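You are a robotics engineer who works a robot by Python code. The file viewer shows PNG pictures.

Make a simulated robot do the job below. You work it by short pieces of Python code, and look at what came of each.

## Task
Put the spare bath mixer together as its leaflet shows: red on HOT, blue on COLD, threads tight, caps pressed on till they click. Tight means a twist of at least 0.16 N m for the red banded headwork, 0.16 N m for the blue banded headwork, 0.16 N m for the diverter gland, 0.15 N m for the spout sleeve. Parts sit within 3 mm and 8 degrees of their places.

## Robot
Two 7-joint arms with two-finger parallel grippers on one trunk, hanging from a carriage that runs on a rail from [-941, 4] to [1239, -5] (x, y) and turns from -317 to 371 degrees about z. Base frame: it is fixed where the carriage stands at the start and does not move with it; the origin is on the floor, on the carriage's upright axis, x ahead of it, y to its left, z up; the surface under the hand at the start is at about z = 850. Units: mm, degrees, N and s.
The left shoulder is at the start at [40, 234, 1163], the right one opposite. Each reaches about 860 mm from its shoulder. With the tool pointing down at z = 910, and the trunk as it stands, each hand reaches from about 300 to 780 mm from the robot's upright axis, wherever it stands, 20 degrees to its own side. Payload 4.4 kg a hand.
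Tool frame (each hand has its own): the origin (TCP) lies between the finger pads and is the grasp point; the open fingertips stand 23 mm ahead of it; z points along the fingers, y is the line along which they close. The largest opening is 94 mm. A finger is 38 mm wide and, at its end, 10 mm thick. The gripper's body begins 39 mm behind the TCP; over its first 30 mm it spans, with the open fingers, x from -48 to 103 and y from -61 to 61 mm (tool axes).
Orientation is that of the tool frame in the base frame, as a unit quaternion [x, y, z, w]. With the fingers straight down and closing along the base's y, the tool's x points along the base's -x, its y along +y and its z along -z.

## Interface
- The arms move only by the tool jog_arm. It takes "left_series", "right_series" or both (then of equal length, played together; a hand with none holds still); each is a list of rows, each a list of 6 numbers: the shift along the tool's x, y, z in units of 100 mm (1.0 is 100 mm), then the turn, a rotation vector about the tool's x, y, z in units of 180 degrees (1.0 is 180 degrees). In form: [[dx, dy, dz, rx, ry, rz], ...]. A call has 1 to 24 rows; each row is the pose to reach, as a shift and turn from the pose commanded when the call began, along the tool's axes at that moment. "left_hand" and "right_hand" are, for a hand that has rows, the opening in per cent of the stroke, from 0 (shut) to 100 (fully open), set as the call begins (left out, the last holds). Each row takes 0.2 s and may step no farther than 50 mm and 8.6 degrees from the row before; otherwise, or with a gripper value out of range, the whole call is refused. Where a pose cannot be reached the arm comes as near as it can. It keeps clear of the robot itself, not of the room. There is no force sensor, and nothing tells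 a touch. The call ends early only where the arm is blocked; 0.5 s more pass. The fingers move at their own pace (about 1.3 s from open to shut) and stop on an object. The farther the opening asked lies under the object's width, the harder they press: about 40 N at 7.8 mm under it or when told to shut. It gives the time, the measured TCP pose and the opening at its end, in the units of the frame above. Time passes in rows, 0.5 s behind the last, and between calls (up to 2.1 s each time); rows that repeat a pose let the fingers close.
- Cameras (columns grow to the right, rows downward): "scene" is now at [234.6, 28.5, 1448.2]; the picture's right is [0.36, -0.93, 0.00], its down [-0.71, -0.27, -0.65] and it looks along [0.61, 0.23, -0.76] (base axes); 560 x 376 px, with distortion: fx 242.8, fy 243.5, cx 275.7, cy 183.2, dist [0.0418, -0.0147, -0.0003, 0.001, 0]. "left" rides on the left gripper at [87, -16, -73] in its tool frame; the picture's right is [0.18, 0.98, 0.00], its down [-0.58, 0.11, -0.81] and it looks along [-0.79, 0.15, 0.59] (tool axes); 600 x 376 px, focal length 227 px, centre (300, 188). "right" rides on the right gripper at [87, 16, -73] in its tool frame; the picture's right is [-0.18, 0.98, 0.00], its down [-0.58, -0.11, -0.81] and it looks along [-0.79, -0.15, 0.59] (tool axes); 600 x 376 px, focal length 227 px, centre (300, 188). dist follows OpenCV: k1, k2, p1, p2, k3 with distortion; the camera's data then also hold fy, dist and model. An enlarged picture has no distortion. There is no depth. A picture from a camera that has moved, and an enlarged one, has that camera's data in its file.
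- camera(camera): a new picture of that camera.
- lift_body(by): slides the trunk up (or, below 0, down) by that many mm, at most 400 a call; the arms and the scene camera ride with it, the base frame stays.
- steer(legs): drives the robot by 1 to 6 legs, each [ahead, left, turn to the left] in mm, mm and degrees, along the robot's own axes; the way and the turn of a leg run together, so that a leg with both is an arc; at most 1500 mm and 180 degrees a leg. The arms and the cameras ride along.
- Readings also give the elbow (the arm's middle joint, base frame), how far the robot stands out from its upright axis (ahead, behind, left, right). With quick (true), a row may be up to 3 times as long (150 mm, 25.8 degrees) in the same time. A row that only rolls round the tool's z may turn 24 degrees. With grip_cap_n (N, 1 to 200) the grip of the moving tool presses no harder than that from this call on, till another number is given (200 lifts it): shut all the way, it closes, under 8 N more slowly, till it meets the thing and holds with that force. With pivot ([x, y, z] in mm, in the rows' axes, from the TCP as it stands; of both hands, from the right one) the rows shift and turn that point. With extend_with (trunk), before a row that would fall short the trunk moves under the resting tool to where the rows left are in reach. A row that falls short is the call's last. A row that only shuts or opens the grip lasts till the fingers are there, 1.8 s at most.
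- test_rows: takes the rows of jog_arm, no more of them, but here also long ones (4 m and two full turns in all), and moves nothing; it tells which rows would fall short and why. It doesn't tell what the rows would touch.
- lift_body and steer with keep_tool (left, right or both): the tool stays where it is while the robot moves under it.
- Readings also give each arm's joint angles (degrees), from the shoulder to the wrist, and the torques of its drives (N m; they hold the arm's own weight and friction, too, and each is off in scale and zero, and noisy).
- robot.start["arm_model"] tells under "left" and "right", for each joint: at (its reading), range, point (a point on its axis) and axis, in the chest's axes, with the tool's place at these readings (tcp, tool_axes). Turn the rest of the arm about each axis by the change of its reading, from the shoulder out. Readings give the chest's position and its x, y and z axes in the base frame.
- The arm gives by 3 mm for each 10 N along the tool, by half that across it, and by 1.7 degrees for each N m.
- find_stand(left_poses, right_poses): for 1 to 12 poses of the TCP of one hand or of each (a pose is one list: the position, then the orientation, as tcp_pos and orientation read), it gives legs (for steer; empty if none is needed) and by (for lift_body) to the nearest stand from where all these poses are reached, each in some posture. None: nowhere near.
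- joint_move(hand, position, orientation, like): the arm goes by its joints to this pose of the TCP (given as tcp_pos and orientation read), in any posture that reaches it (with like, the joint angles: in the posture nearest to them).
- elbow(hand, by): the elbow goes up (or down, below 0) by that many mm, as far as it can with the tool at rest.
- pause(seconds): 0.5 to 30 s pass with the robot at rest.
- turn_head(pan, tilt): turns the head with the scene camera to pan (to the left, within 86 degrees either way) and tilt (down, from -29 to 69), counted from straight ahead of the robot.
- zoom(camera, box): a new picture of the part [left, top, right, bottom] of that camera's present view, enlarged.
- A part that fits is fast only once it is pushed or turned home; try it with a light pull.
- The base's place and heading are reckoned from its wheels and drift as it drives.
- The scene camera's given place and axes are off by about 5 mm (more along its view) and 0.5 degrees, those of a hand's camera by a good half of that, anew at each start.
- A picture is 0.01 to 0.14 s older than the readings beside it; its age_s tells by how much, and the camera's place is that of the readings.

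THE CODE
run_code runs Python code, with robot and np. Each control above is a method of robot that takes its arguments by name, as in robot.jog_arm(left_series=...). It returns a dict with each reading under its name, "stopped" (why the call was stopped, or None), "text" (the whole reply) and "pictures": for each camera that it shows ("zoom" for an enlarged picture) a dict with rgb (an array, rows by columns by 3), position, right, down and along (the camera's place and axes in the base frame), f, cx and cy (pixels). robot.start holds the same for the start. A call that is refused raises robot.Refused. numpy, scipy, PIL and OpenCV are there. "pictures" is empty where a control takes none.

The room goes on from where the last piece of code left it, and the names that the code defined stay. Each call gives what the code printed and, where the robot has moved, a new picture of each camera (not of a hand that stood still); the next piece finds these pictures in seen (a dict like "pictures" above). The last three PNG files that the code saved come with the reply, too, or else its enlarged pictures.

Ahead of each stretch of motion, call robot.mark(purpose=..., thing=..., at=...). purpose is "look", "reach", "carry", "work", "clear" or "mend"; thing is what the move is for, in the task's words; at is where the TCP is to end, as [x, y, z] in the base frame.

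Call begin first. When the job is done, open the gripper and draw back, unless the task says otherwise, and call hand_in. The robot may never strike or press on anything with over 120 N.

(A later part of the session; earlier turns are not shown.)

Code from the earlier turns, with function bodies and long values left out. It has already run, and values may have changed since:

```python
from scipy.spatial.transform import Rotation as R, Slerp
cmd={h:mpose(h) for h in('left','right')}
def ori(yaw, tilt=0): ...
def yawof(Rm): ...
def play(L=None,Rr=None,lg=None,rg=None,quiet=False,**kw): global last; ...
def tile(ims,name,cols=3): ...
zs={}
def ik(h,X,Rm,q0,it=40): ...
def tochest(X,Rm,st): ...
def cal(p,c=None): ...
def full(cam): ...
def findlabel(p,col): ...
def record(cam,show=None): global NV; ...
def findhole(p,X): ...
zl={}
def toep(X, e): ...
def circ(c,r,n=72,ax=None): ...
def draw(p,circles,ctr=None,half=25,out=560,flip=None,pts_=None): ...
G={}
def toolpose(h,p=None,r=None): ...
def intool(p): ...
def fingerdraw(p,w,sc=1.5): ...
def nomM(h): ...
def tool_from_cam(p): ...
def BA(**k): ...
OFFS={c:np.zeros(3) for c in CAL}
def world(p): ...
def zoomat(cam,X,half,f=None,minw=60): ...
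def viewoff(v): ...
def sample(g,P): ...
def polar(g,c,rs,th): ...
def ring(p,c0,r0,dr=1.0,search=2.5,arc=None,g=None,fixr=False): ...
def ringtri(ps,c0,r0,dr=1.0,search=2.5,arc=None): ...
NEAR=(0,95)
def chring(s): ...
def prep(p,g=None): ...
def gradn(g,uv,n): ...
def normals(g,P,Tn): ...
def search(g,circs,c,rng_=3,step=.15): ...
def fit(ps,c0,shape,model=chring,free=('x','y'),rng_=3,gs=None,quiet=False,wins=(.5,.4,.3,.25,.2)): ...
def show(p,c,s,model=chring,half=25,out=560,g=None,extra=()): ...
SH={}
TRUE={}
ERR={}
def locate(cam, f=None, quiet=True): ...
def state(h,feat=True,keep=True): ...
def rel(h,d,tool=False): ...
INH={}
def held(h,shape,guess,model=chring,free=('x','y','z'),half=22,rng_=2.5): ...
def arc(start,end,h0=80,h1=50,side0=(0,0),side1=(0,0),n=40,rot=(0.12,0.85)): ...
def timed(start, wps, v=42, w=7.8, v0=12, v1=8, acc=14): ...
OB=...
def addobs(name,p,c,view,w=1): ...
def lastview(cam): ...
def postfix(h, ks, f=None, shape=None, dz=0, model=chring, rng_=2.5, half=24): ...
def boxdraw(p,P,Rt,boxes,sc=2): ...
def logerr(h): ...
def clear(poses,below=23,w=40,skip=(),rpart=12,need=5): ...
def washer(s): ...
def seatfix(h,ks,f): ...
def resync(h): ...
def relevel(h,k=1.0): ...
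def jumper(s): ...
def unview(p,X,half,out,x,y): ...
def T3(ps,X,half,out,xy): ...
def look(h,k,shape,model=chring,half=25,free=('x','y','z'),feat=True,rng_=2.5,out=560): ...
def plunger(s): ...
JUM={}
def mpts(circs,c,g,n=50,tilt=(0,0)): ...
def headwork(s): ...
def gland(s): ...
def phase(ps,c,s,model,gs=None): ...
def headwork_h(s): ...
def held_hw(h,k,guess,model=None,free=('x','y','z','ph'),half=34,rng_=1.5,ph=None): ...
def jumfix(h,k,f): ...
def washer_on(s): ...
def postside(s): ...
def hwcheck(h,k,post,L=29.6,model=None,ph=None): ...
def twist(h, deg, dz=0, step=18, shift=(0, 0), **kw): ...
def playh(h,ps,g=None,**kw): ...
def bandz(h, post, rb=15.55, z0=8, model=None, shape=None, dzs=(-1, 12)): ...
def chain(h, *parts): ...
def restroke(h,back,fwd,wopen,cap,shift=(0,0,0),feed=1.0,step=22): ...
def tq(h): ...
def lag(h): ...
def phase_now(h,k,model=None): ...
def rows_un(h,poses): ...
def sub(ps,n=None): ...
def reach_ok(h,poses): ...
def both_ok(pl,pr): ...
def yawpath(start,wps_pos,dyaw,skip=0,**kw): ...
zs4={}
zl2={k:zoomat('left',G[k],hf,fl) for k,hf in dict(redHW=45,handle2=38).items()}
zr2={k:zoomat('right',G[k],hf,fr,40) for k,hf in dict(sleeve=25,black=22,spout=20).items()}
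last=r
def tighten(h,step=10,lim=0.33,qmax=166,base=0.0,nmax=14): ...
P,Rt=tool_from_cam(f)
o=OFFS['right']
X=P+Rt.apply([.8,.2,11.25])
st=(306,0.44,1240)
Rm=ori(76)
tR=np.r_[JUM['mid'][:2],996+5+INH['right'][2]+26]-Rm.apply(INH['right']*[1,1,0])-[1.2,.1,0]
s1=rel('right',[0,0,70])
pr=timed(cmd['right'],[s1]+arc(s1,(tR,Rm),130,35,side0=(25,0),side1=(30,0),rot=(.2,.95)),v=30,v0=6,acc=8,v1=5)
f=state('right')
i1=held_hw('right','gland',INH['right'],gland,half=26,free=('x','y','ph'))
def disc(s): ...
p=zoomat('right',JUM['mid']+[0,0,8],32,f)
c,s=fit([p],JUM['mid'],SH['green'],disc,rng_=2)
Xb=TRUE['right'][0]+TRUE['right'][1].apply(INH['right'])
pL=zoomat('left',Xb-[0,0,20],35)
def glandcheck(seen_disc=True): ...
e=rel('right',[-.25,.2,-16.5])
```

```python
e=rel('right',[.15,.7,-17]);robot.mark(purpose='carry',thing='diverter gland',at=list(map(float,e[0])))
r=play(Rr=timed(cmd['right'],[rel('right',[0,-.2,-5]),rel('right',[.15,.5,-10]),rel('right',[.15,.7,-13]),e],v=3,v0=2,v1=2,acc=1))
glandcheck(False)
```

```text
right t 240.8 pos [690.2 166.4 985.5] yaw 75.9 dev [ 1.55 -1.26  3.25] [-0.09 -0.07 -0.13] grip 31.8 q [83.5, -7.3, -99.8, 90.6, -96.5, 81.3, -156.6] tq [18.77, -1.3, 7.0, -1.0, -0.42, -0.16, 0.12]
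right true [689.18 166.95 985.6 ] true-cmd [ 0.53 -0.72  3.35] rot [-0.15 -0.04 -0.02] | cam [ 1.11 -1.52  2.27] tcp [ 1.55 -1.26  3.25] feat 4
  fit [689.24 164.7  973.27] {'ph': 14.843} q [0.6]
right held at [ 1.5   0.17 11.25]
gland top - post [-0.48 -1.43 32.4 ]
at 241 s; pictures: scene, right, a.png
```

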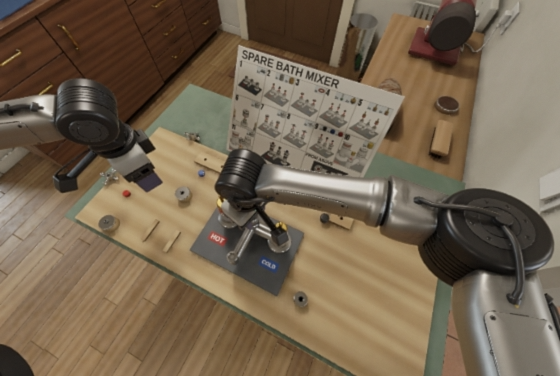

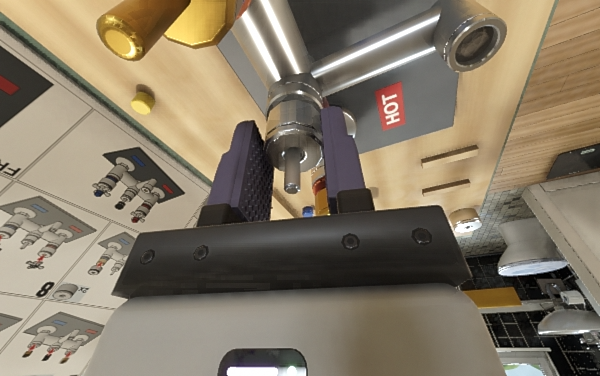

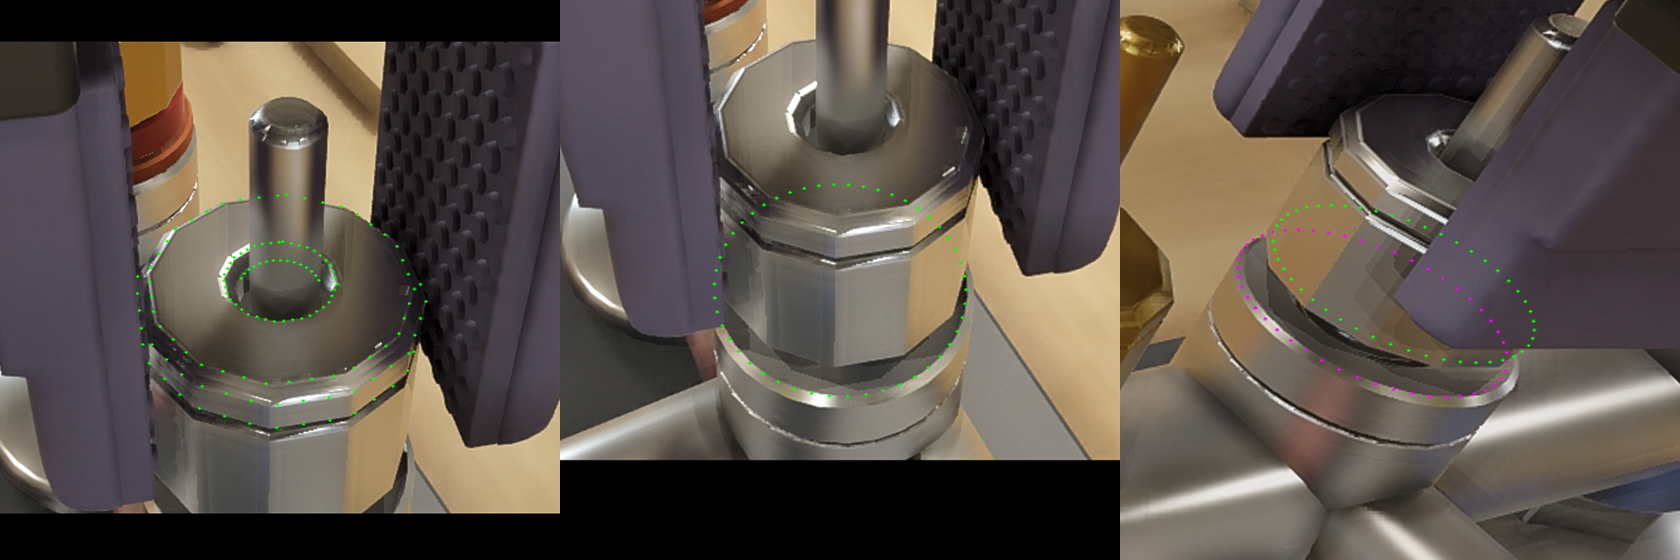

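```python
def glandfit(ph,z):
    X=G['mid']+[0,0,z];pR=zoomat('right',X-[0,0,8],32);pL=zoomat('left',X-[0,0,8],32)
    def gl2(s): return gland(s)[:2]+[gland(s)[4],(s['ro'],-26,(0,60),s['ph']),(s['ri']+s['ci'],0,(0,100),s['ph'])]
    s=dict(SH['gland'],ph=ph);c,s=fit([pR],TRUE['right'][0]+TRUE['right'][1].apply(INH['right']),s,gl2,free=('x','y','z','tx','ty','ph'),rng_=0,wins=(1,.8,.6,.4,.3,.2,.2))
    print('top - post',c-G['mid'],'tilt deg',np.degrees([s['tx'],s['ty']]),'bottom - post',c+R.from_rotvec([s['tx'],s['ty'],0]).apply([0,0,-26])-G['mid'])
    tile([show(pR,c,s,gl2,half=34,out=800),show(pL,c,s,gl2,half=34,out=800)],'a',2)
glandfit(15,32.4)
```

```text
fit [689.06 166.24 973.47] {'tx': 0.007, 'ty': -0.01, 'ph': 16.447} q [0.76]
top - post [-0.08 -0.7  31.52] tilt deg [ 0.39 -0.57] bottom - post [ 0.18 -0.52  5.52]
at 241 s; pictures: a.png
```

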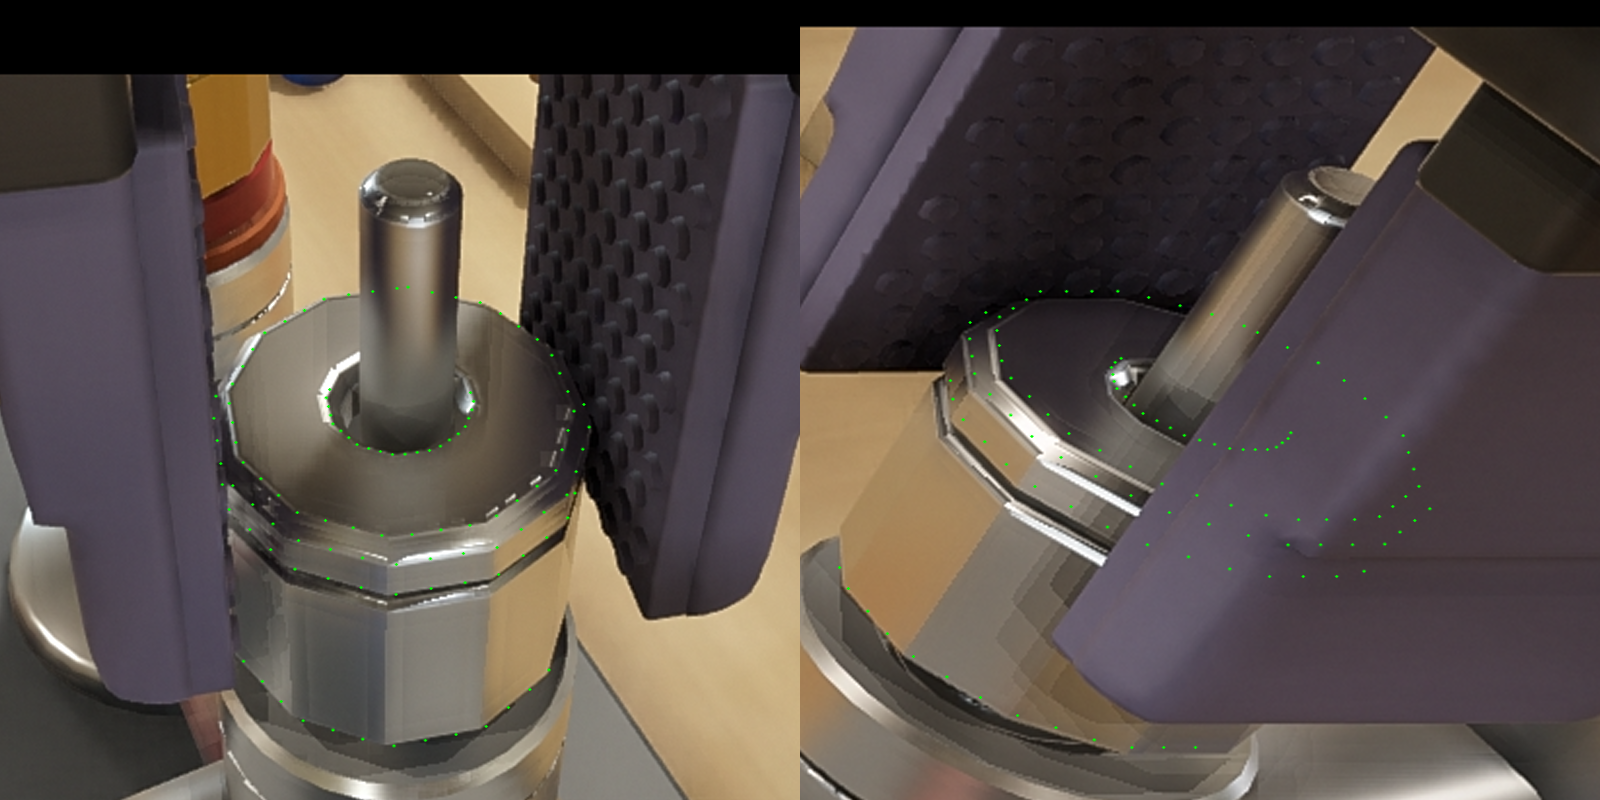

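```python
def gl2(s): return gland(s)[:2]+[gland(s)[4],(s['ro'],-s.get('L',26),(0,60),s['ph']),(s['ri']+s['ci'],0,(0,100),s['ph'])]
def score(g,c,s,model):
    P,Tn=mpts(model(s),np.array(c),g,200,(s.get('tx',0),s.get('ty',0)));uv,n=normals(g,P,Tn);return np.tanh(gradn(g,uv[:,None],n[:,None])/8).mean()
X=G['mid']+[0,0,32];pR=zoomat('right',X-[0,0,8],32);pL=zoomat('left',X-[0,0,8],32);gs=[prep(pR),prep(pL)]
res=[]
for tx in(-.08,-.05,-.025,0,.025):
  for dy in(-1.2,-.4,.4):
    s=dict(SH['gland'],ph=16,tx=tx,ty=0);c,s=fit(None,G['mid']+[-.2,dy,31.0-(dy+.7)*1.0],s,gl2,free=('x','y','z','tx','ty','ph'),rng_=0,gs=gs,quiet=True,wins=(.8,.6,.4,.3,.2,.2))
    res.append((score(gs[0],c,s,gl2)+score(gs[1],c,s,gl2),c,s))
res.sort(key=lambda t:-t[0])
for sc,c,s in res[:5]: print(round(sc,3),c-G['mid'],np.degrees([s['tx'],s['ty']]),c+R.from_rotvec([s['tx'],s['ty'],0]).apply([0,0,-26])-G['mid'])
_,c,s=res[0];tile([show(pR,c,s,gl2,half=34,out=800,extra=[(G['mid'],17)]),show(pL,c,s,gl2,half=34,out=800,extra=[(G['mid'],17)])],'a',2)
```

```text
1.318 [ 0.03 -0.3  30.99] [ 0.34 -0.09] [ 0.07 -0.15  4.99]
1.317 [ 0.03 -0.25 30.94] [ 0.37 -0.08] [ 0.07 -0.09  4.94]
1.308 [ 0.09 -0.3  30.98] [ 0.38 -0.12] [ 0.14 -0.13  4.98]
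1.304 [ 0.11 -0.29 30.98] [ 0.33 -0.19] [ 0.19 -0.13  4.98]
1.303 [ 0.11 -0.3  30.99] [ 0.33 -0.13] [ 0.17 -0.15  4.99]
at 241 s; pictures: a.png
```

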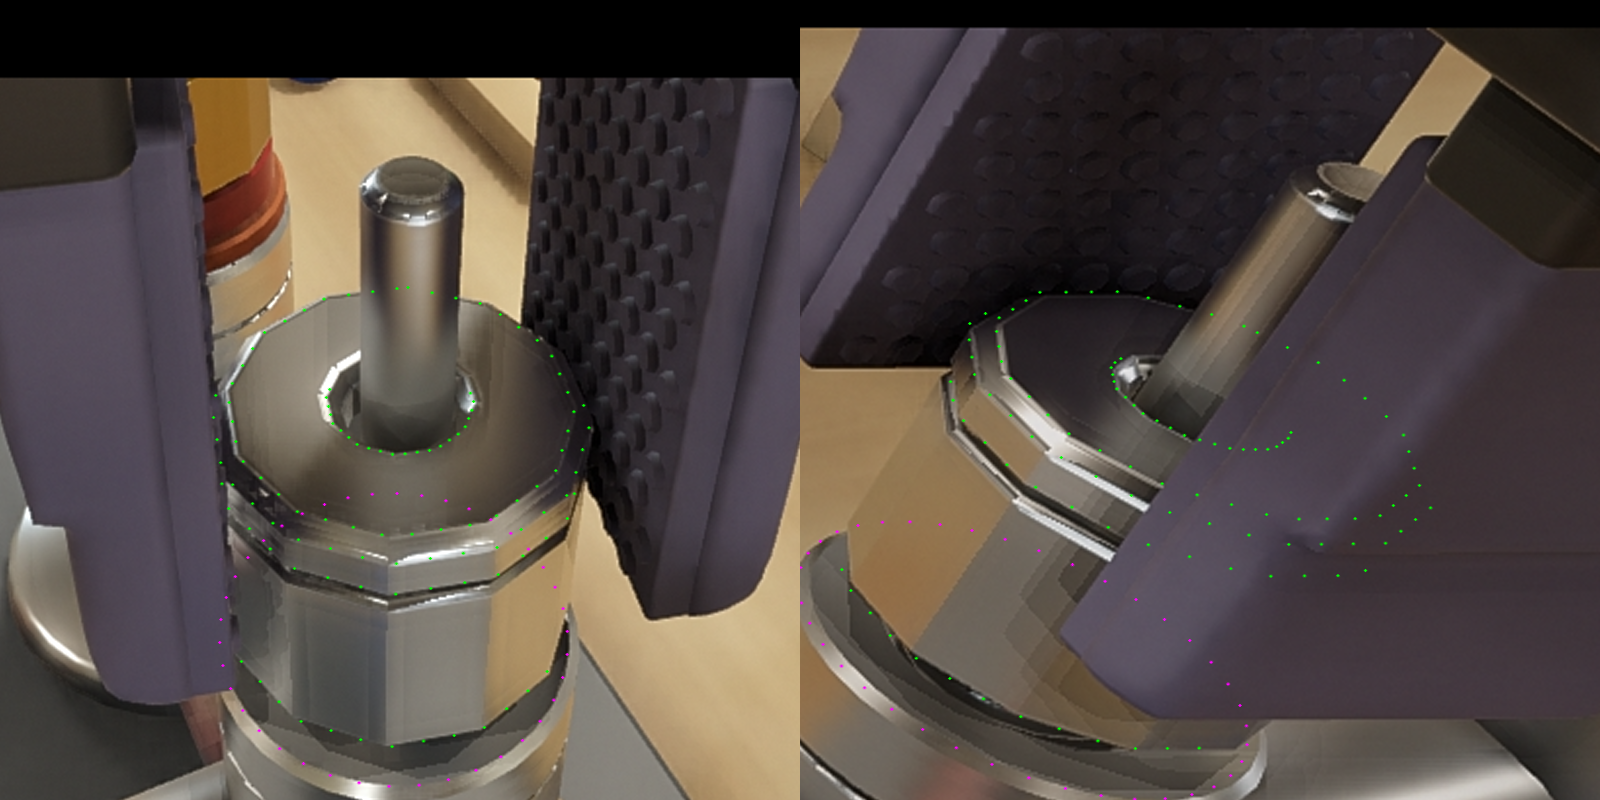

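```python
INH['right']=np.array([.3,.1,12.6])
def glandz(ph0,zs_=(24,33)):
    f=full('right');p=zoomat('right',G['mid']+[0,0,12],36,f);c,s=fit([p],G['mid'],dict(g=9.56),postside,rng_=2.0,quiet=True);g=prep(p)
    best=max((score(g,c+[0,0,z],dict(SH['gland'],ph=ph),gl2),z,ph) for z in np.arange(*zs_,.1) for ph in np.arange(0,30,2.))
    c2,s=fit(None,c+[0,0,best[1]],dict(SH['gland'],ph=best[2]),gl2,free=('z','ph'),rng_=0,gs=[g],quiet=True)
    P,Rt=tool_from_cam(f);t=Rt.inv().apply(c2-P-p['off']);INH['right']=t
    print('gland top over post %.2f flat %.1f (expected %.1f) score %.2f'%(c2[2]-c[2],s['ph']%30,ph0%30,best[0]),'post off',(c-G['mid'])[:2],'in tool',t)
    return c2[2]-c[2],s['ph']%30,show(p,c2,s,gl2,half=38,extra=[(c-[0,0,1],18)])
z,ph,i0=glandz(16)
robot.mark(purpose='work',thing='diverter gland',at=list(map(float,TRUE['right'][0]-[0,0,1.4])))
r=playh('right',twist('right',318,step=20));turned=318
state('right');z,ph,i1=glandz(ph-318);tile([i0,i1],'a',2)
```

```text
gland top over post 30.70 flat 16.1 (expected 16.0) score 0.78 post off [ 0.11 -0.03] in tool [-0.01 -0.06 12.94]
right t 244.6 pos [690.7 166.6 984.6] yaw 118.0 dev [ 2.05 -1.06  2.35] [ 0.    0.   -0.01] grip 31.8 q [64.4, -7.3, -80.6, 90.6, -115.9, 101.8, 155.4] tq [18.07, -5.69, 7.26, 1.46, -0.45, -0.48, 0.14]
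right true [689.26 166.18 983.88] true-cmd [ 0.61 -1.48  1.63] rot [ 0.05 -0.04  0.07] | cam [-0.02 -1.11  2.7 ] tcp [ 2.05 -1.06  2.35] feat 2
gland top over post 29.27 flat 29.6 (expected 28.1) score 0.78 post off [ 0.39 -0.78] in tool [ 0.15 -0.21 12.66]
at 245 s; pictures: scene, right, a.png
```

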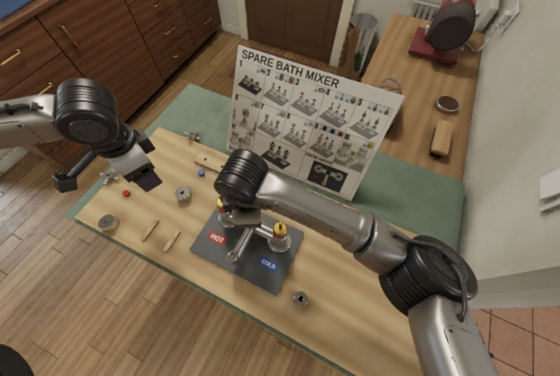

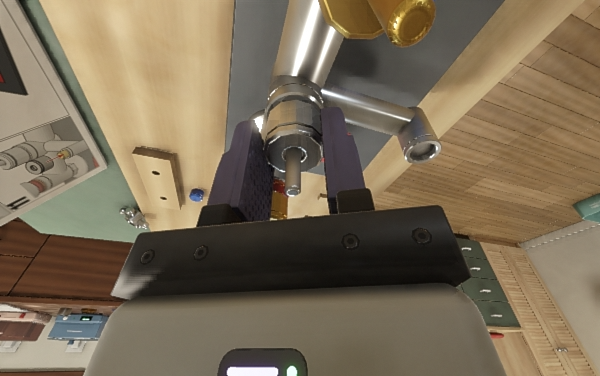

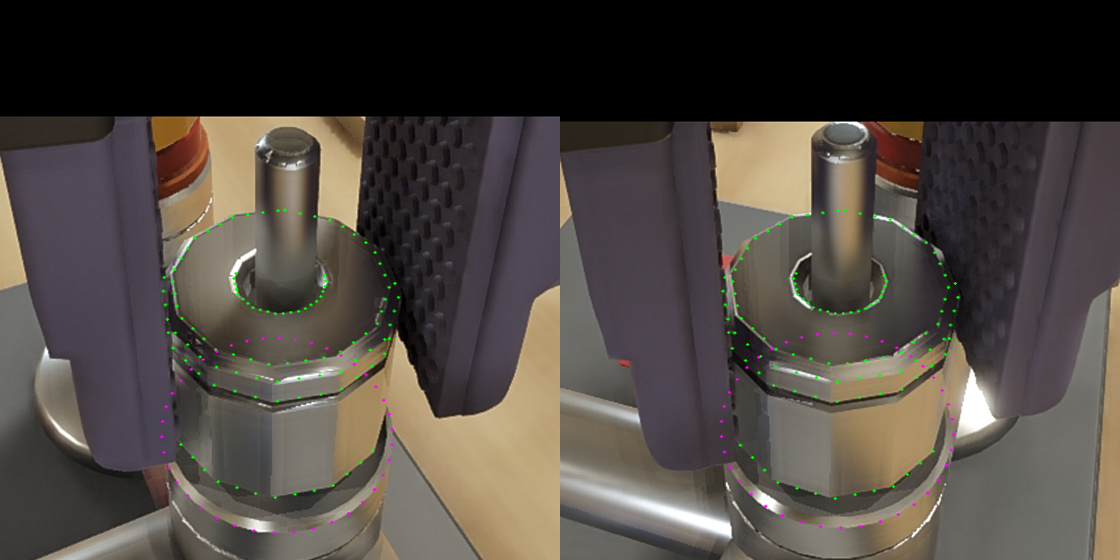

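```python
print(last['right_elbow'])
robot.mark(purpose='work',thing='diverter gland',at=list(map(float,TRUE['right'][0]-[0,0,3])))
ims=[];sh=(-.2,.3,.3)
for i in range(2):
    r=restroke('right',301 if i==0 else 300,300,44,18,shift=sh,feed=1.3);turned+=300
    assert not r['stopped']
    state('right');z,ph,i1=glandz(ph-300);ims.append(i1);print(last['right_elbow'])
    sh=tuple(ori(60).apply([np.clip(INH['right'][0],-1,1)*.7,0,0]))
    if tq('right')>.3: break
tile(ims,'a',2)
```

```text
[681.7, -153.4, 1092.6]
regrip 31.7 q7 -139.6 [689.9, 168.1, 983.6]
right t 254.0 pos [689.  168.  982.3] yaw 118.9 dev [0.55 0.04 1.05] [-0.14  0.22 -0.08] grip 31.7 q [65.2, -7.2, -81.5, 90.3, -114.9, 100.9, 154.7] tq [20.21, -5.13, 9.28, 2.03, -0.38, -0.16, 0.18]
right true [688.41 166.85 981.6 ] true-cmd [-0.04 -1.11  0.35] rot [-0.07  0.1  -0.04] | cam [ 0.5  -1.98  0.8 ] tcp [0.55 0.04 1.05] feat 2
gland top over post 28.02 flat 0.0 (expected 29.6) score 0.77 post off [-0.25 -0.65] in tool [ 0.72 -0.17 11.63]
[682.4, -154.4, 1094.4]
regrip 31.7 q7 -139.5 [688.5, 167.2, 981.8]
right t 263.5 pos [690.3 166.8 980.9] yaw 118.8 dev [ 2.1  -0.72  0.95] [ 0.    0.   -0.18] grip 31.7 q [64.6, -7.1, -81.2, 90.6, -115.6, 101.2, 154.7] tq [19.68, -6.83, 8.64, 3.02, 0.01, -0.22, 0.11]
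right true [688.9  166.13 980.08] true-cmd [ 0.71 -1.39  0.13] rot [ 0.09 -0.11 -0.19] | cam [ 2.04 -1.97  1.12] tcp [ 2.1  -0.72  0.95] feat 2
gland top over post 26.51 flat 28.3 (expected 0.0) score 0.81 post off [ 0.01 -0.36] in tool [-0.26 -0.4  11.62]
[683.4, -157.4, 1091.8]
at 263 s; pictures: scene, right, a.png
```

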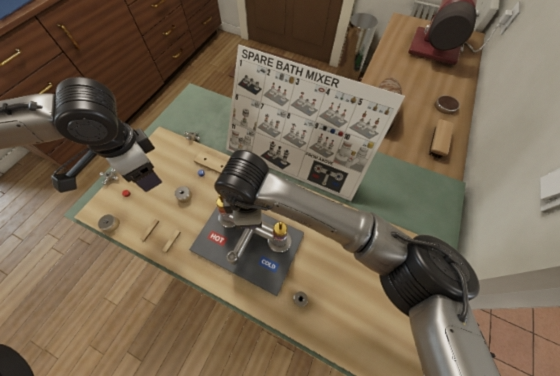

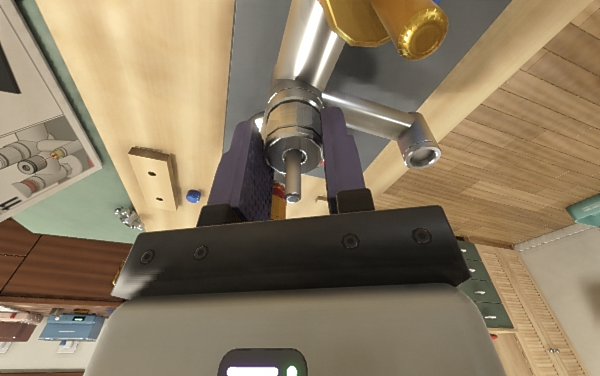

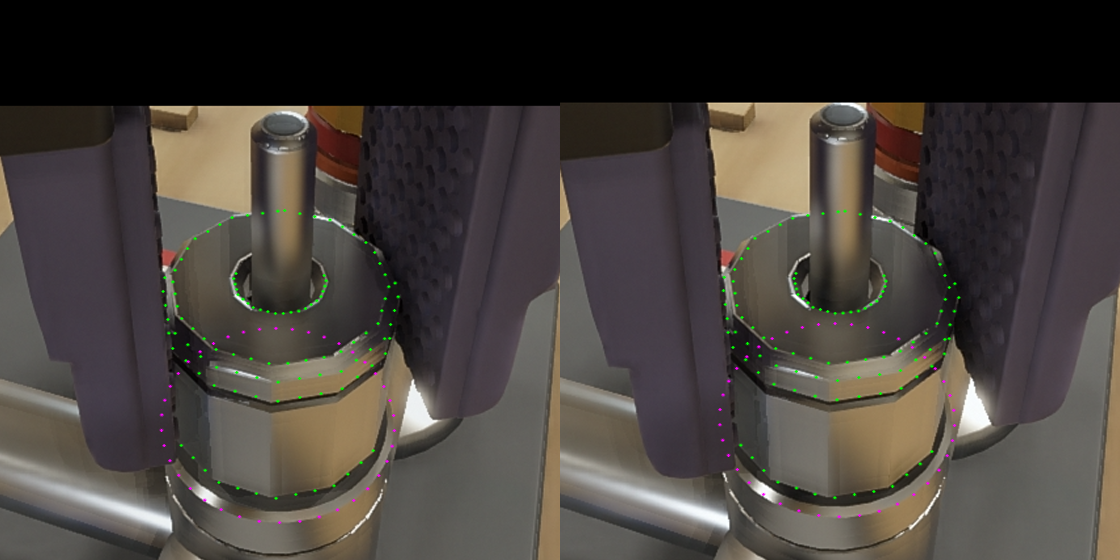

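```python
robot.mark(purpose='work',thing='diverter gland',at=[689,166,980])
restroke('right',240,110,44,36,feed=.4)
print('torque',tq('right'),'lag',lag('right'))
b0=0.12
n=0
for i in range(9):
    if tq('right')-b0>=0.22: break
    playh('right',twist('right',10,step=10),quiet=True);n+=1
    print('q7',last['right_joint angles'][6],'torque',tq('right'),'lag %.2f'%lag('right'),'grip',last['right_grip_width'])
turned+=110+10*n;print(turned)
z_,ph,im=glandz(ph);tile([im],'a',1)
```

```text
regrip 31.5 q7 -79.9 [690.1, 166.8, 980.2]
right t 270.2 pos [690.5 167.1 979.7] yaw -111.2 dev [ 2.3  -0.42  0.15] [-0.25 -0.04 -0.19] grip 31.5 q [76.0, -6.6, -92.7, 90.3, -103.9, 89.1, 28.9] tq [19.34, -4.51, 9.09, 1.25, -0.03, -0.38, 0.15]
torque 0.15 lag 0.18953110874200452
q7 38.5 torque 0.16 lag -0.08 grip 31.5
q7 48.4 torque 0.19 lag -0.03 grip 31.5
q7 58.0 torque 0.22 lag -0.26 grip 31.5
q7 67.6 torque 0.34 lag -0.55 grip 31.5
1068
gland top over post 26.15 flat 0.1 (expected 28.3) score 0.79 post off [-1.23 -0.4 ] in tool [ 0.1   0.09 11.25]
at 272 s; pictures: scene, right, a.png
```

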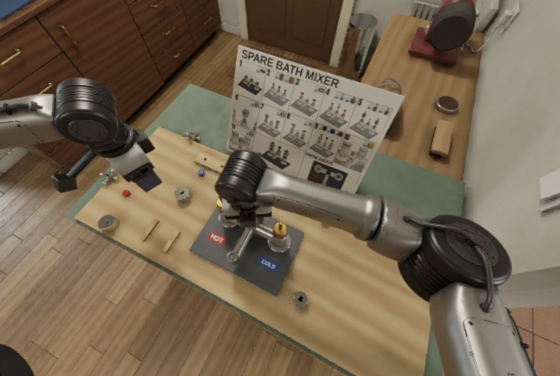

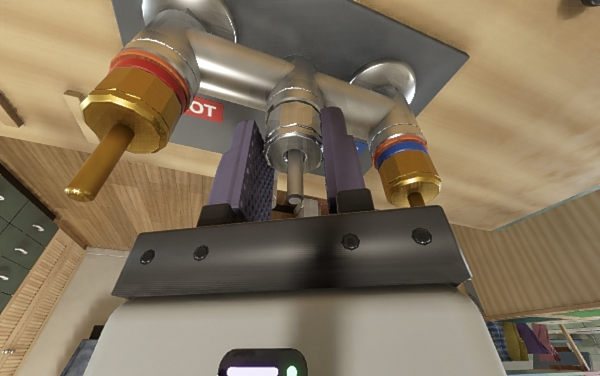

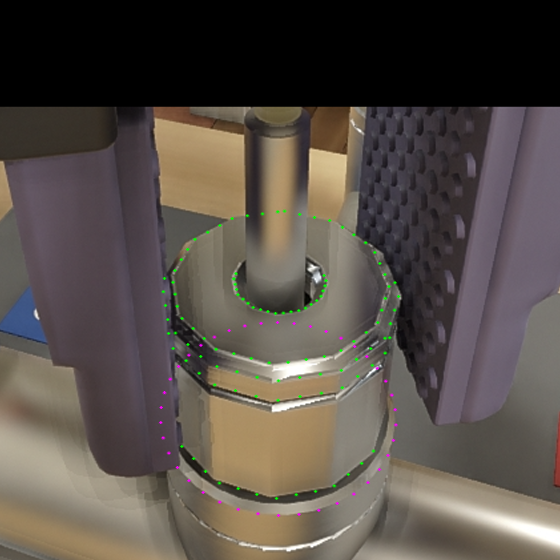

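```python
robot.mark(purpose='work',thing='diverter gland',at=[689,166,980])
playh('right',twist('right',7,step=7),quiet=True);turned+=7
print('q7',last['right_joint angles'][6],'torque',tq('right'),'lag %.2f'%lag('right'),'grip',last['right_grip_width'])
z_,ph,im=glandz(ph-7);tile([im],'a',1)
```

```text
q7 74.3 torque 0.45 lag -0.60 grip 31.5
gland top over post 26.02 flat 21.9 (expected 23.1) score 0.80 post off [-0.33 -0.84] in tool [ 0.4   0.05 10.9 ]
at 273 s; pictures: scene, right, a.png
```

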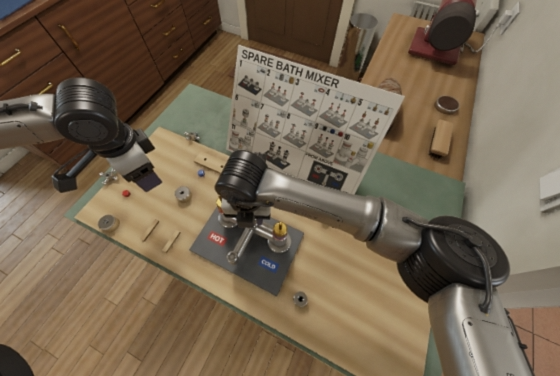

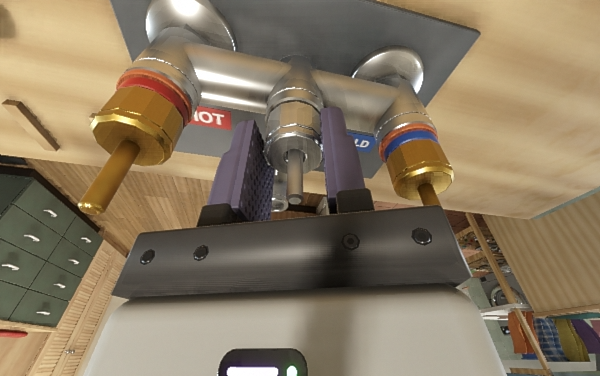

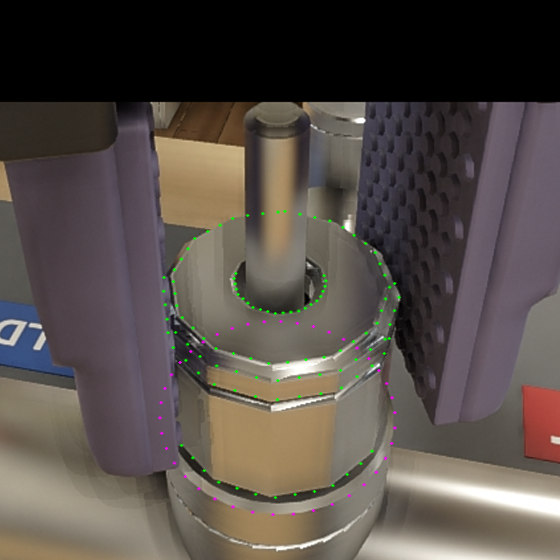

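```python
ims=[]
for box in ([225,85,305,150],[290,95,370,160],[225,125,305,190],[295,135,385,200]):
    r=robot.zoom(camera='scene',box=box);ims.append(r['pictures']['zoom']['rgb'])
print([i.shape for i in ims]);tile(ims,'a',2)
import glob;print(glob.glob('*.png'))
```

```text
[(375, 560, 3), (375, 560, 3), (375, 560, 3), (375, 560, 3)]
['a.png', 'c.png', 'b.png']
at 273 s; pictures: a.png
```

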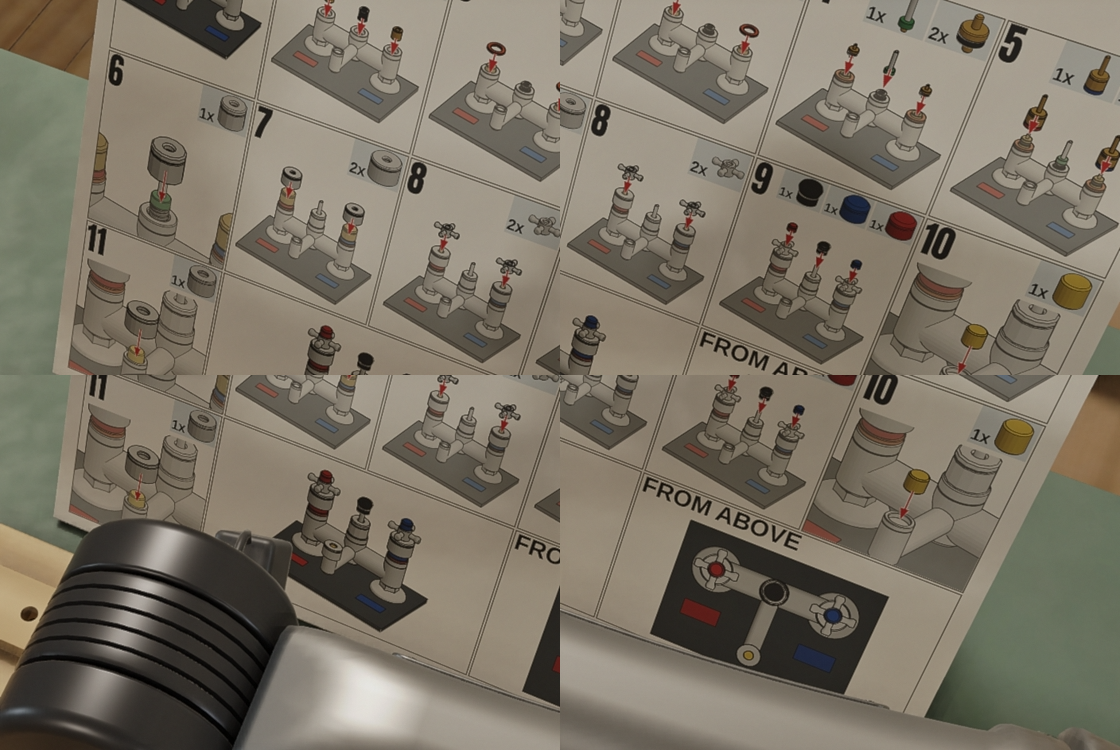

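```python
fl=state('left');fs=full('scene')
Z={}
ims=[]
for k,X,hf in [('shr1',[700,400,880],36),('shr2',[540,530,880],36),('handle2',[650,622,872],42),('handle1',[870,490,872],42)]:
    for cam,f in(('scene',fs),('left',fl)):
        p=zoomat(cam,np.array(X,float),hf,f)
        if p is None: print(k,cam,'not in view');continue
        Z[k,cam]=p;ims.append(draw(p,[(X,0.5)],half=hf,out=440))
tile(ims,'a',4);print(list(Z))
```

```text
left true [ 654.55  399.56 1060.31] true-cmd [-0.45 -0.44 -1.69] rot [0.21 0.1  0.18] | cam [-1.15 -0.43 -2.23] tcp [-0.1 -0.1 -2. ] feat 6
shr2 left not in view
handle2 left not in view
[('shr1', 'scene'), ('shr1', 'left'), ('shr2', 'scene'), ('handle2', 'scene'), ('handle1', 'scene'), ('handle1', 'left')]
at 273 s; pictures: a.png
```

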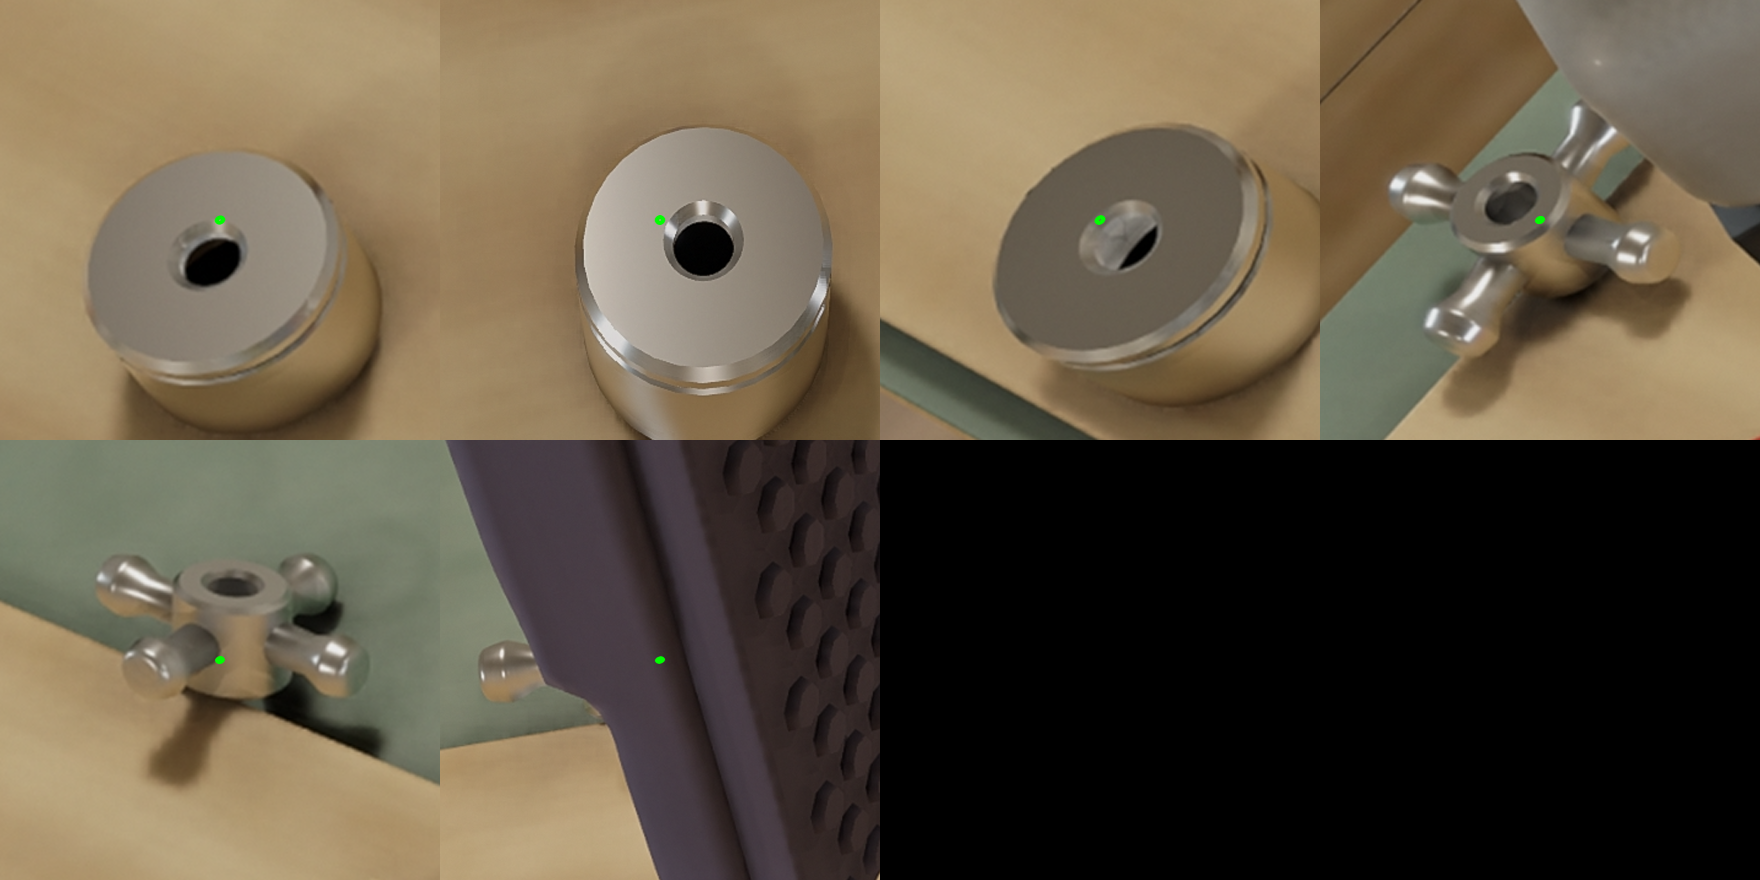

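```python
X,e=T3([Z['shr1','scene'],Z['shr1','left']],[700,400,880],36,440,[(207,256),(703-440,241)]);print(X,e)
sh=dict(ro=20.5,ri=4.8,co=1.5,ci=1.6)
ps=[Z['shr1','scene'],Z['shr1','left']]
c,s=fit(ps,X,sh,chring,free=('x','y','z','ro','ri','co','ci'),rng_=0,wins=(1,.7,.5,.4,.3,.25,.2))
SH['shr']=dict(s);G['shr1']=c
ims=[show(p,c,dict(s,h=c[2]-860.7),half=36,out=560) for p in ps]
p=Z['shr2','scene'];o,d=unview(p,[540,530,880],36,440,1120-880,237);X2=o+d*(c[2]-o[2])/d[2];print(X2)
c2,s2=fit([p],X2,s,chring,free=('x','y'),rng_=2);G['shr2']=c2
ims.append(show(p,c2,dict(s,h=c[2]-860.7),half=36,out=560));tile(ims,'a',3)
```

```text
[692.12 394.6  885.78] [0.04263364020642528, 0.04263364020658197]
  fit [692.19 394.5  885.88] {'ro': 20.428, 'ri': 4.078, 'co': 1.488, 'ci': 2.275} q [0.8, 0.95]
[539.11 520.29 885.88]
  fit [539.05 520.14 885.88] {} q [0.78]
at 273 s; pictures: a.png
```

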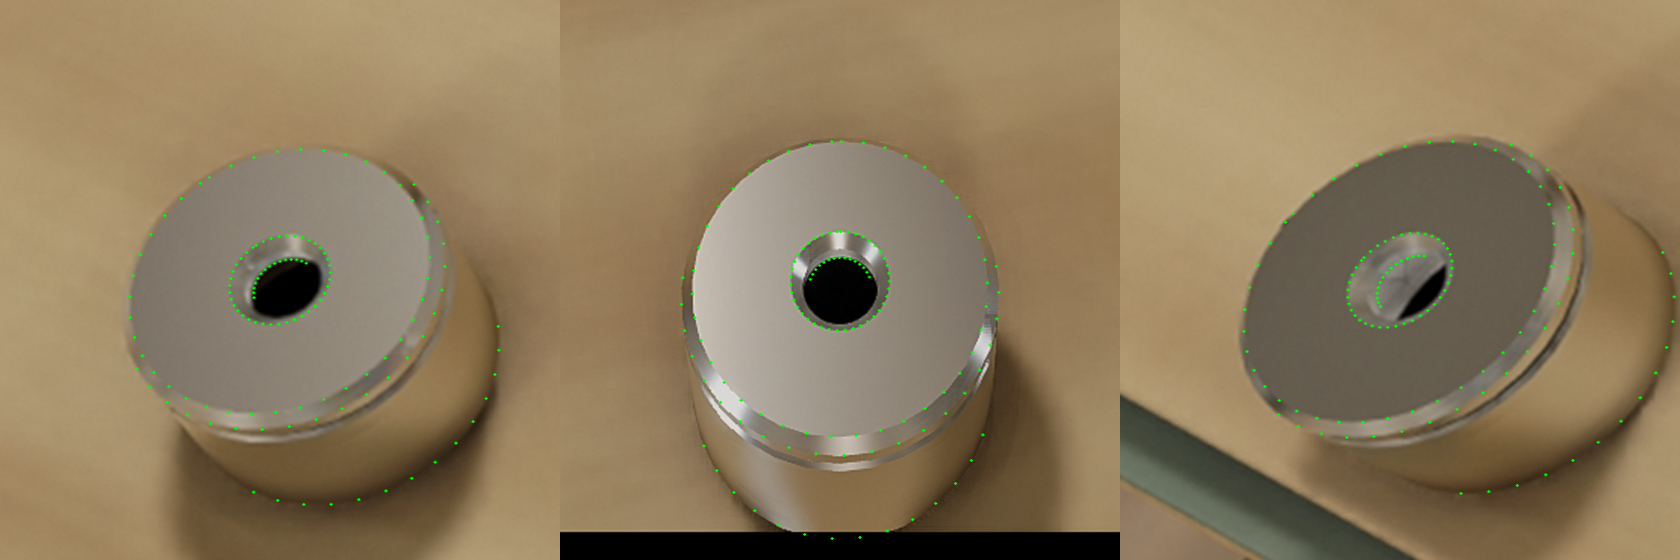

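```python
SH['shr'].update(ri=4.75,ci=1.6)
OB['mid'][3]=968;OB['rod']=[G['mid'][0],G['mid'][1],5,997]
OB['shr1']=[*G['shr1'][:2],21,886];OB['shr2']=[*G['shr2'][:2],21,886]
print(yawof(cmd['right'][1]),cmd['right'][0],cmd['left'][0])
p0,R0=cmd['right'];y0=yawof(R0)
endR=np.array([770,-70,985.])
up=p0+[0,0,62]
wp=[p0+[0,0,z] for z in np.linspace(4,62,8)]+[q[0] for q in arc((up,R0),(endR,R0),h0=35,h1=75,side0=(10,-40),side1=(0,0))]
dy=(25-y0)%360;print('dyaw',dy)
pr=yawpath(cmd['right'],wp,dy,skip=3,v=30,v0=10,v1=8)
pr=[cmd['right']]*2+pr
tgt=G['shr1']+[0,0,4.9]-ERR['left']*[1,1,0]
pl=timed(cmd['left'],arc(cmd['left'],(tgt,ori(-10)),h0=-30,h1=90,side0=(15,0)),v=24,v0=8,v1=5,acc=6)
clear(pr[8:],w=44);clear(pl,w=62,skip=('shr1',));both_ok(pl,pr)
print([np.round(np.r_[p,yawof(q)]) for p,q in pr])
```

```text
-158.0 [688.2  167.52 979.55] [ 655.  400. 1062.]
dyaw 183.0
clearance (21.0, 'csp', 'fing', 0.0) of 21
clearance (51.3, 'bluecap', 'fing', 9.5) of 11
every row is in reach | least gap 228 11 29
[array([ 688.,  168.,  980., -158.]), array([ 688.,  168.,  980., -158.]), array([ 688.,  168.,  989., -158.]), array([ 688.,  168., 1003., -158.]), array([ 688.,  168., 1016., -158.]), array([ 688.,  168., 1029., -154.]), array([ 688.,  167., 1042., -146.]), array([ 691.,  156., 1048., -138.]), array([ 695.,  144., 1053., -130.]), array([ 699.,  132., 1055., -122.]), array([ 703.,  120., 1057., -114.]), array([ 707.,  107., 1058., -106.]), array([ 712.,   95., 1059.,  -98.]), array([ 716.,   83., 1059.,  -90.]), array([ 720.,   70., 1059.,  -82.]), array([ 724.,   58., 1058.,  -74.]), array([ 729.,   45., 1056.,  -66.]), array([ 733.,   33., 1054.,  -59.]), array([ 737.,   21., 1052.,  -51.]), array([ 742.,    9., 1049.,  -43.]), array([ 746.,   -3., 1046.,  -35.]), array([ 750.,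  -15., 1042.,  -27.]), array([ 754.,  -26., 1037.,  -19.]), array([ 758.,  -37., 1031.,  -11.]), array([ 762.,  -48., 1024.,   -3.]), array([ 765.,  -57., 1015.,    5.]), array([ 768.,  -65., 1005.,   13.]), array([770., -69., 993.,  21.]), array([770., -70., 985.,  25.])]
at 273 s; pictures: scene
```

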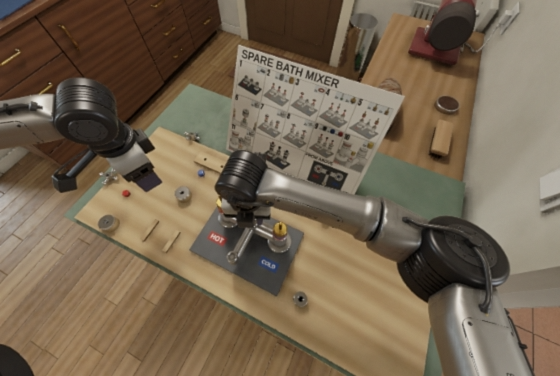

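```python
ims=[]
for k in ['black','yellow','redcap','bluecap']:
    ims.append(draw(zs4[k],[(G[k],0.5)],half=34,out=440))
ims.append(draw(zr2['black'],[(G['black'],0.5)],half=34,out=440))
ims.append(draw(zr2['sleeve'],[(G['sleeve'],0.5)],half=34,out=440))
for k in ['bluecap']:
    Z[k,'left']=zoomat('left',G[k],30,fl);ims.append(draw(Z[k,'left'],[(G[k],0.5)],half=34,out=440))
ims.append(draw(zl2['handle2'],[(G['handle2'],0.5)],half=40,out=440))
tile(ims,'a',4);print({k:G[k] for k in ['black','yellow','redcap','bluecap','sleeve','handle2','handle1']})
print(world(zr2['black'])['position'],list(zl),list(zs))
```

```text
{'black': array([799.02,   8.82, 872.  ]), 'yellow': array([833.13, 144.95, 872.  ]), 'redcap': array([620.89, 541.09, 872.  ]), 'bluecap': array([774.6 , 391.51, 872.  ]), 'sleeve': array([586.37,  -8.74, 881.05]), 'handle2': array([649.46, 617.16, 872.  ]), 'handle1': array([867.84, 485.71, 872.  ])}
[ 582.77 -228.12 1103.37] ['handle2', 'handle1', 'jumper2', 'redHW', 'seat2', 'jumper1', 'redcap'] ['spring', 'sleeve', 'gland', 'green', 'black', 'seat1', 'washer1', 'blueHW', 'shr1', 'shr2', 'jumper1', 'seat2', 'redcap', 'bluecap', 'handle1', 'handle2', 'jumper2', 'redHW', 'washer2', 'yellow']
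at 273 s; pictures: a.png
```

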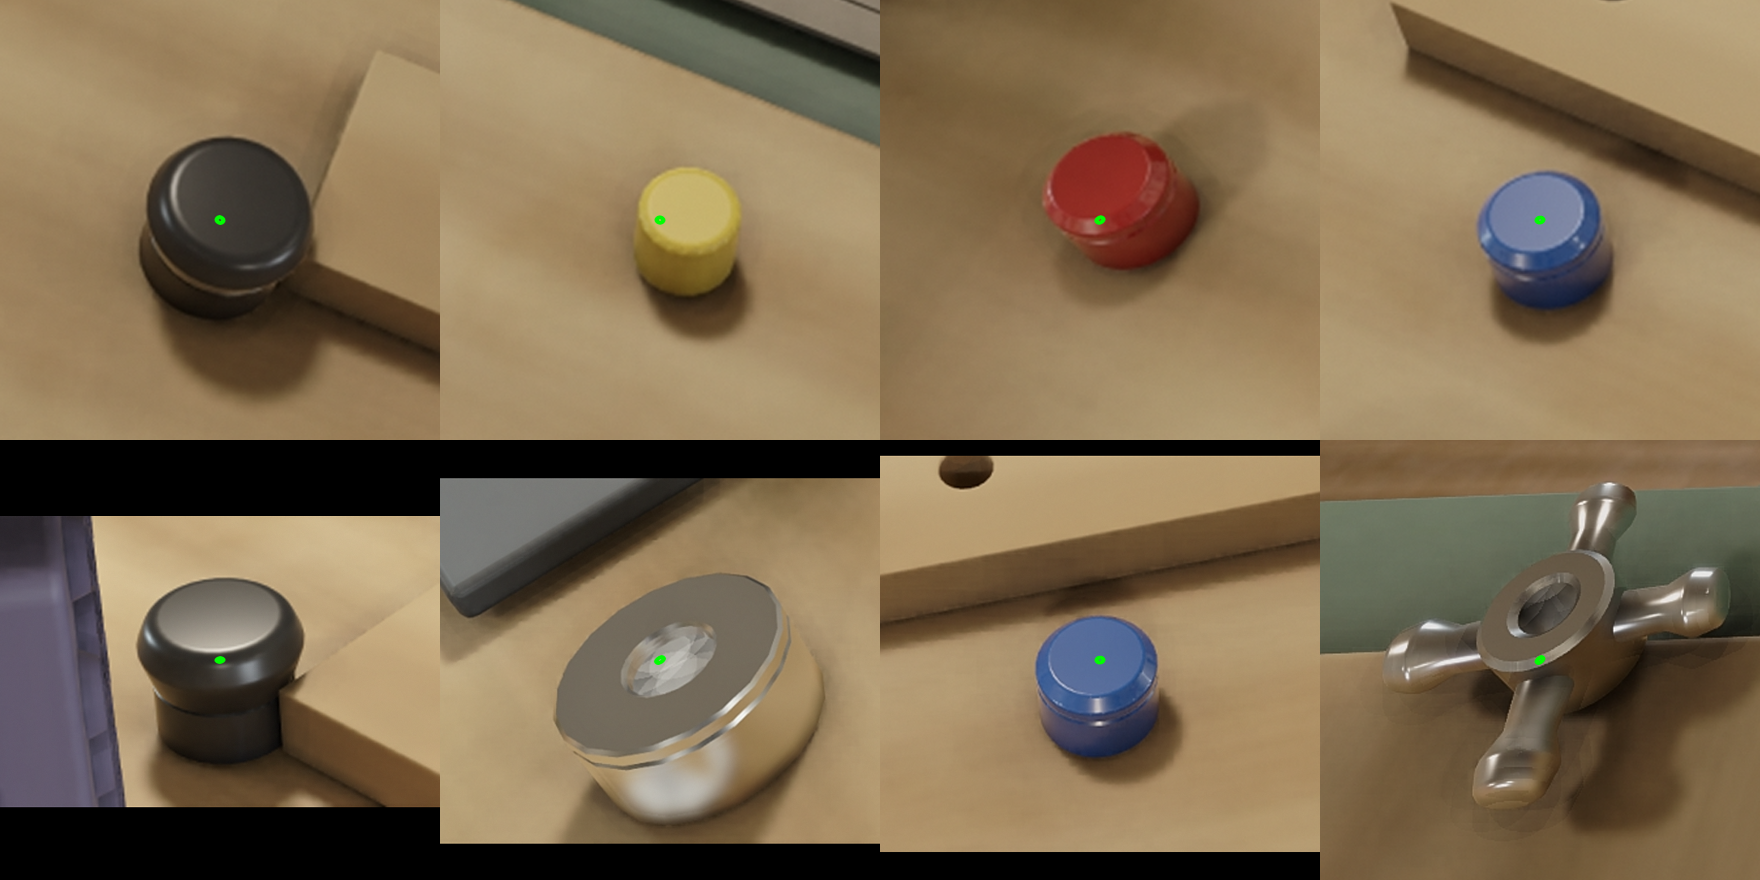

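```python
p0,R0=cmd['right']
endR=np.array([780,-95,1020.])
up=p0+[0,0,58]
wp=[p0+[0,0,z] for z in np.linspace(4,58,8)]+[q[0] for q in arc((up,R0),(endR,R0),h0=35,h1=40,side0=(10,-40),side1=(0,20))]
pr=[cmd['right']]*2+yawpath(cmd['right'],wp,73,skip=3,v=34,v0=10,v1=8)
pl=[cmd['left']]*3+timed(cmd['left'],arc(cmd['left'],(tgt,ori(-10)),h0=-30,h1=90,side0=(15,0)),v=22,v0=8,v1=5,acc=6)
clear(pr[7:],w=46);clear(pl,w=62,skip=('shr1',))
assert both_ok(pl,pr)
robot.mark(purpose='reach',thing='chrome shroud (right hand draws back from the gland)',at=[float(x) for x in tgt])
play(L=pl,Rr=pr,lg=62,rg=46)
t,im,p=look('left','shr1',SH['shr'],half=28,free=('x','y'));tile([im],'a',1)
```

```text
clearance (24.7, 'csp', 'fing', 1.0) of 8
clearance (51.3, 'bluecap', 'fing', 12.5) of 14
every row is in reach | least gap 234 14 15
left t 276.8 pos [693.  396.8 892. ] yaw -10.2 dev [0.37 1.86 1.22] [-0.21  0.25 -0.21] grip 62.1 q [90.0, 71.4, -124.1, 115.2, 74.3, -59.6, 37.4] tq [11.33, -0.23, 7.39, 1.64, 0.05, -0.08, -0.01]
right t 276.8 pos [ 781.3  -95.7 1020.4] yaw -85.1 dev [ 1.3 -0.7  0.4] [-0.08 -0.08 -0.06] grip 45.2 q [78.5, 32.0, -85.5, 109.0, -99.8, 91.7, -18.0] tq [21.5, -0.28, 8.25, 0.42, -0.08, 0.03, 0.17]
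left true [692.78 396.71 891.35] true-cmd [0.14 1.77 0.58] rot [-0.1   0.32 -0.26] | cam [-0.08  1.68 -0.07] tcp [0.37 1.86 1.22] feat 0
  fit [693.14 395.22 885.88] {} q [0.9]
shr1 in tool [-0.65 -1.38  5.48]
at 277 s; pictures: scene, right, left, a.png
```

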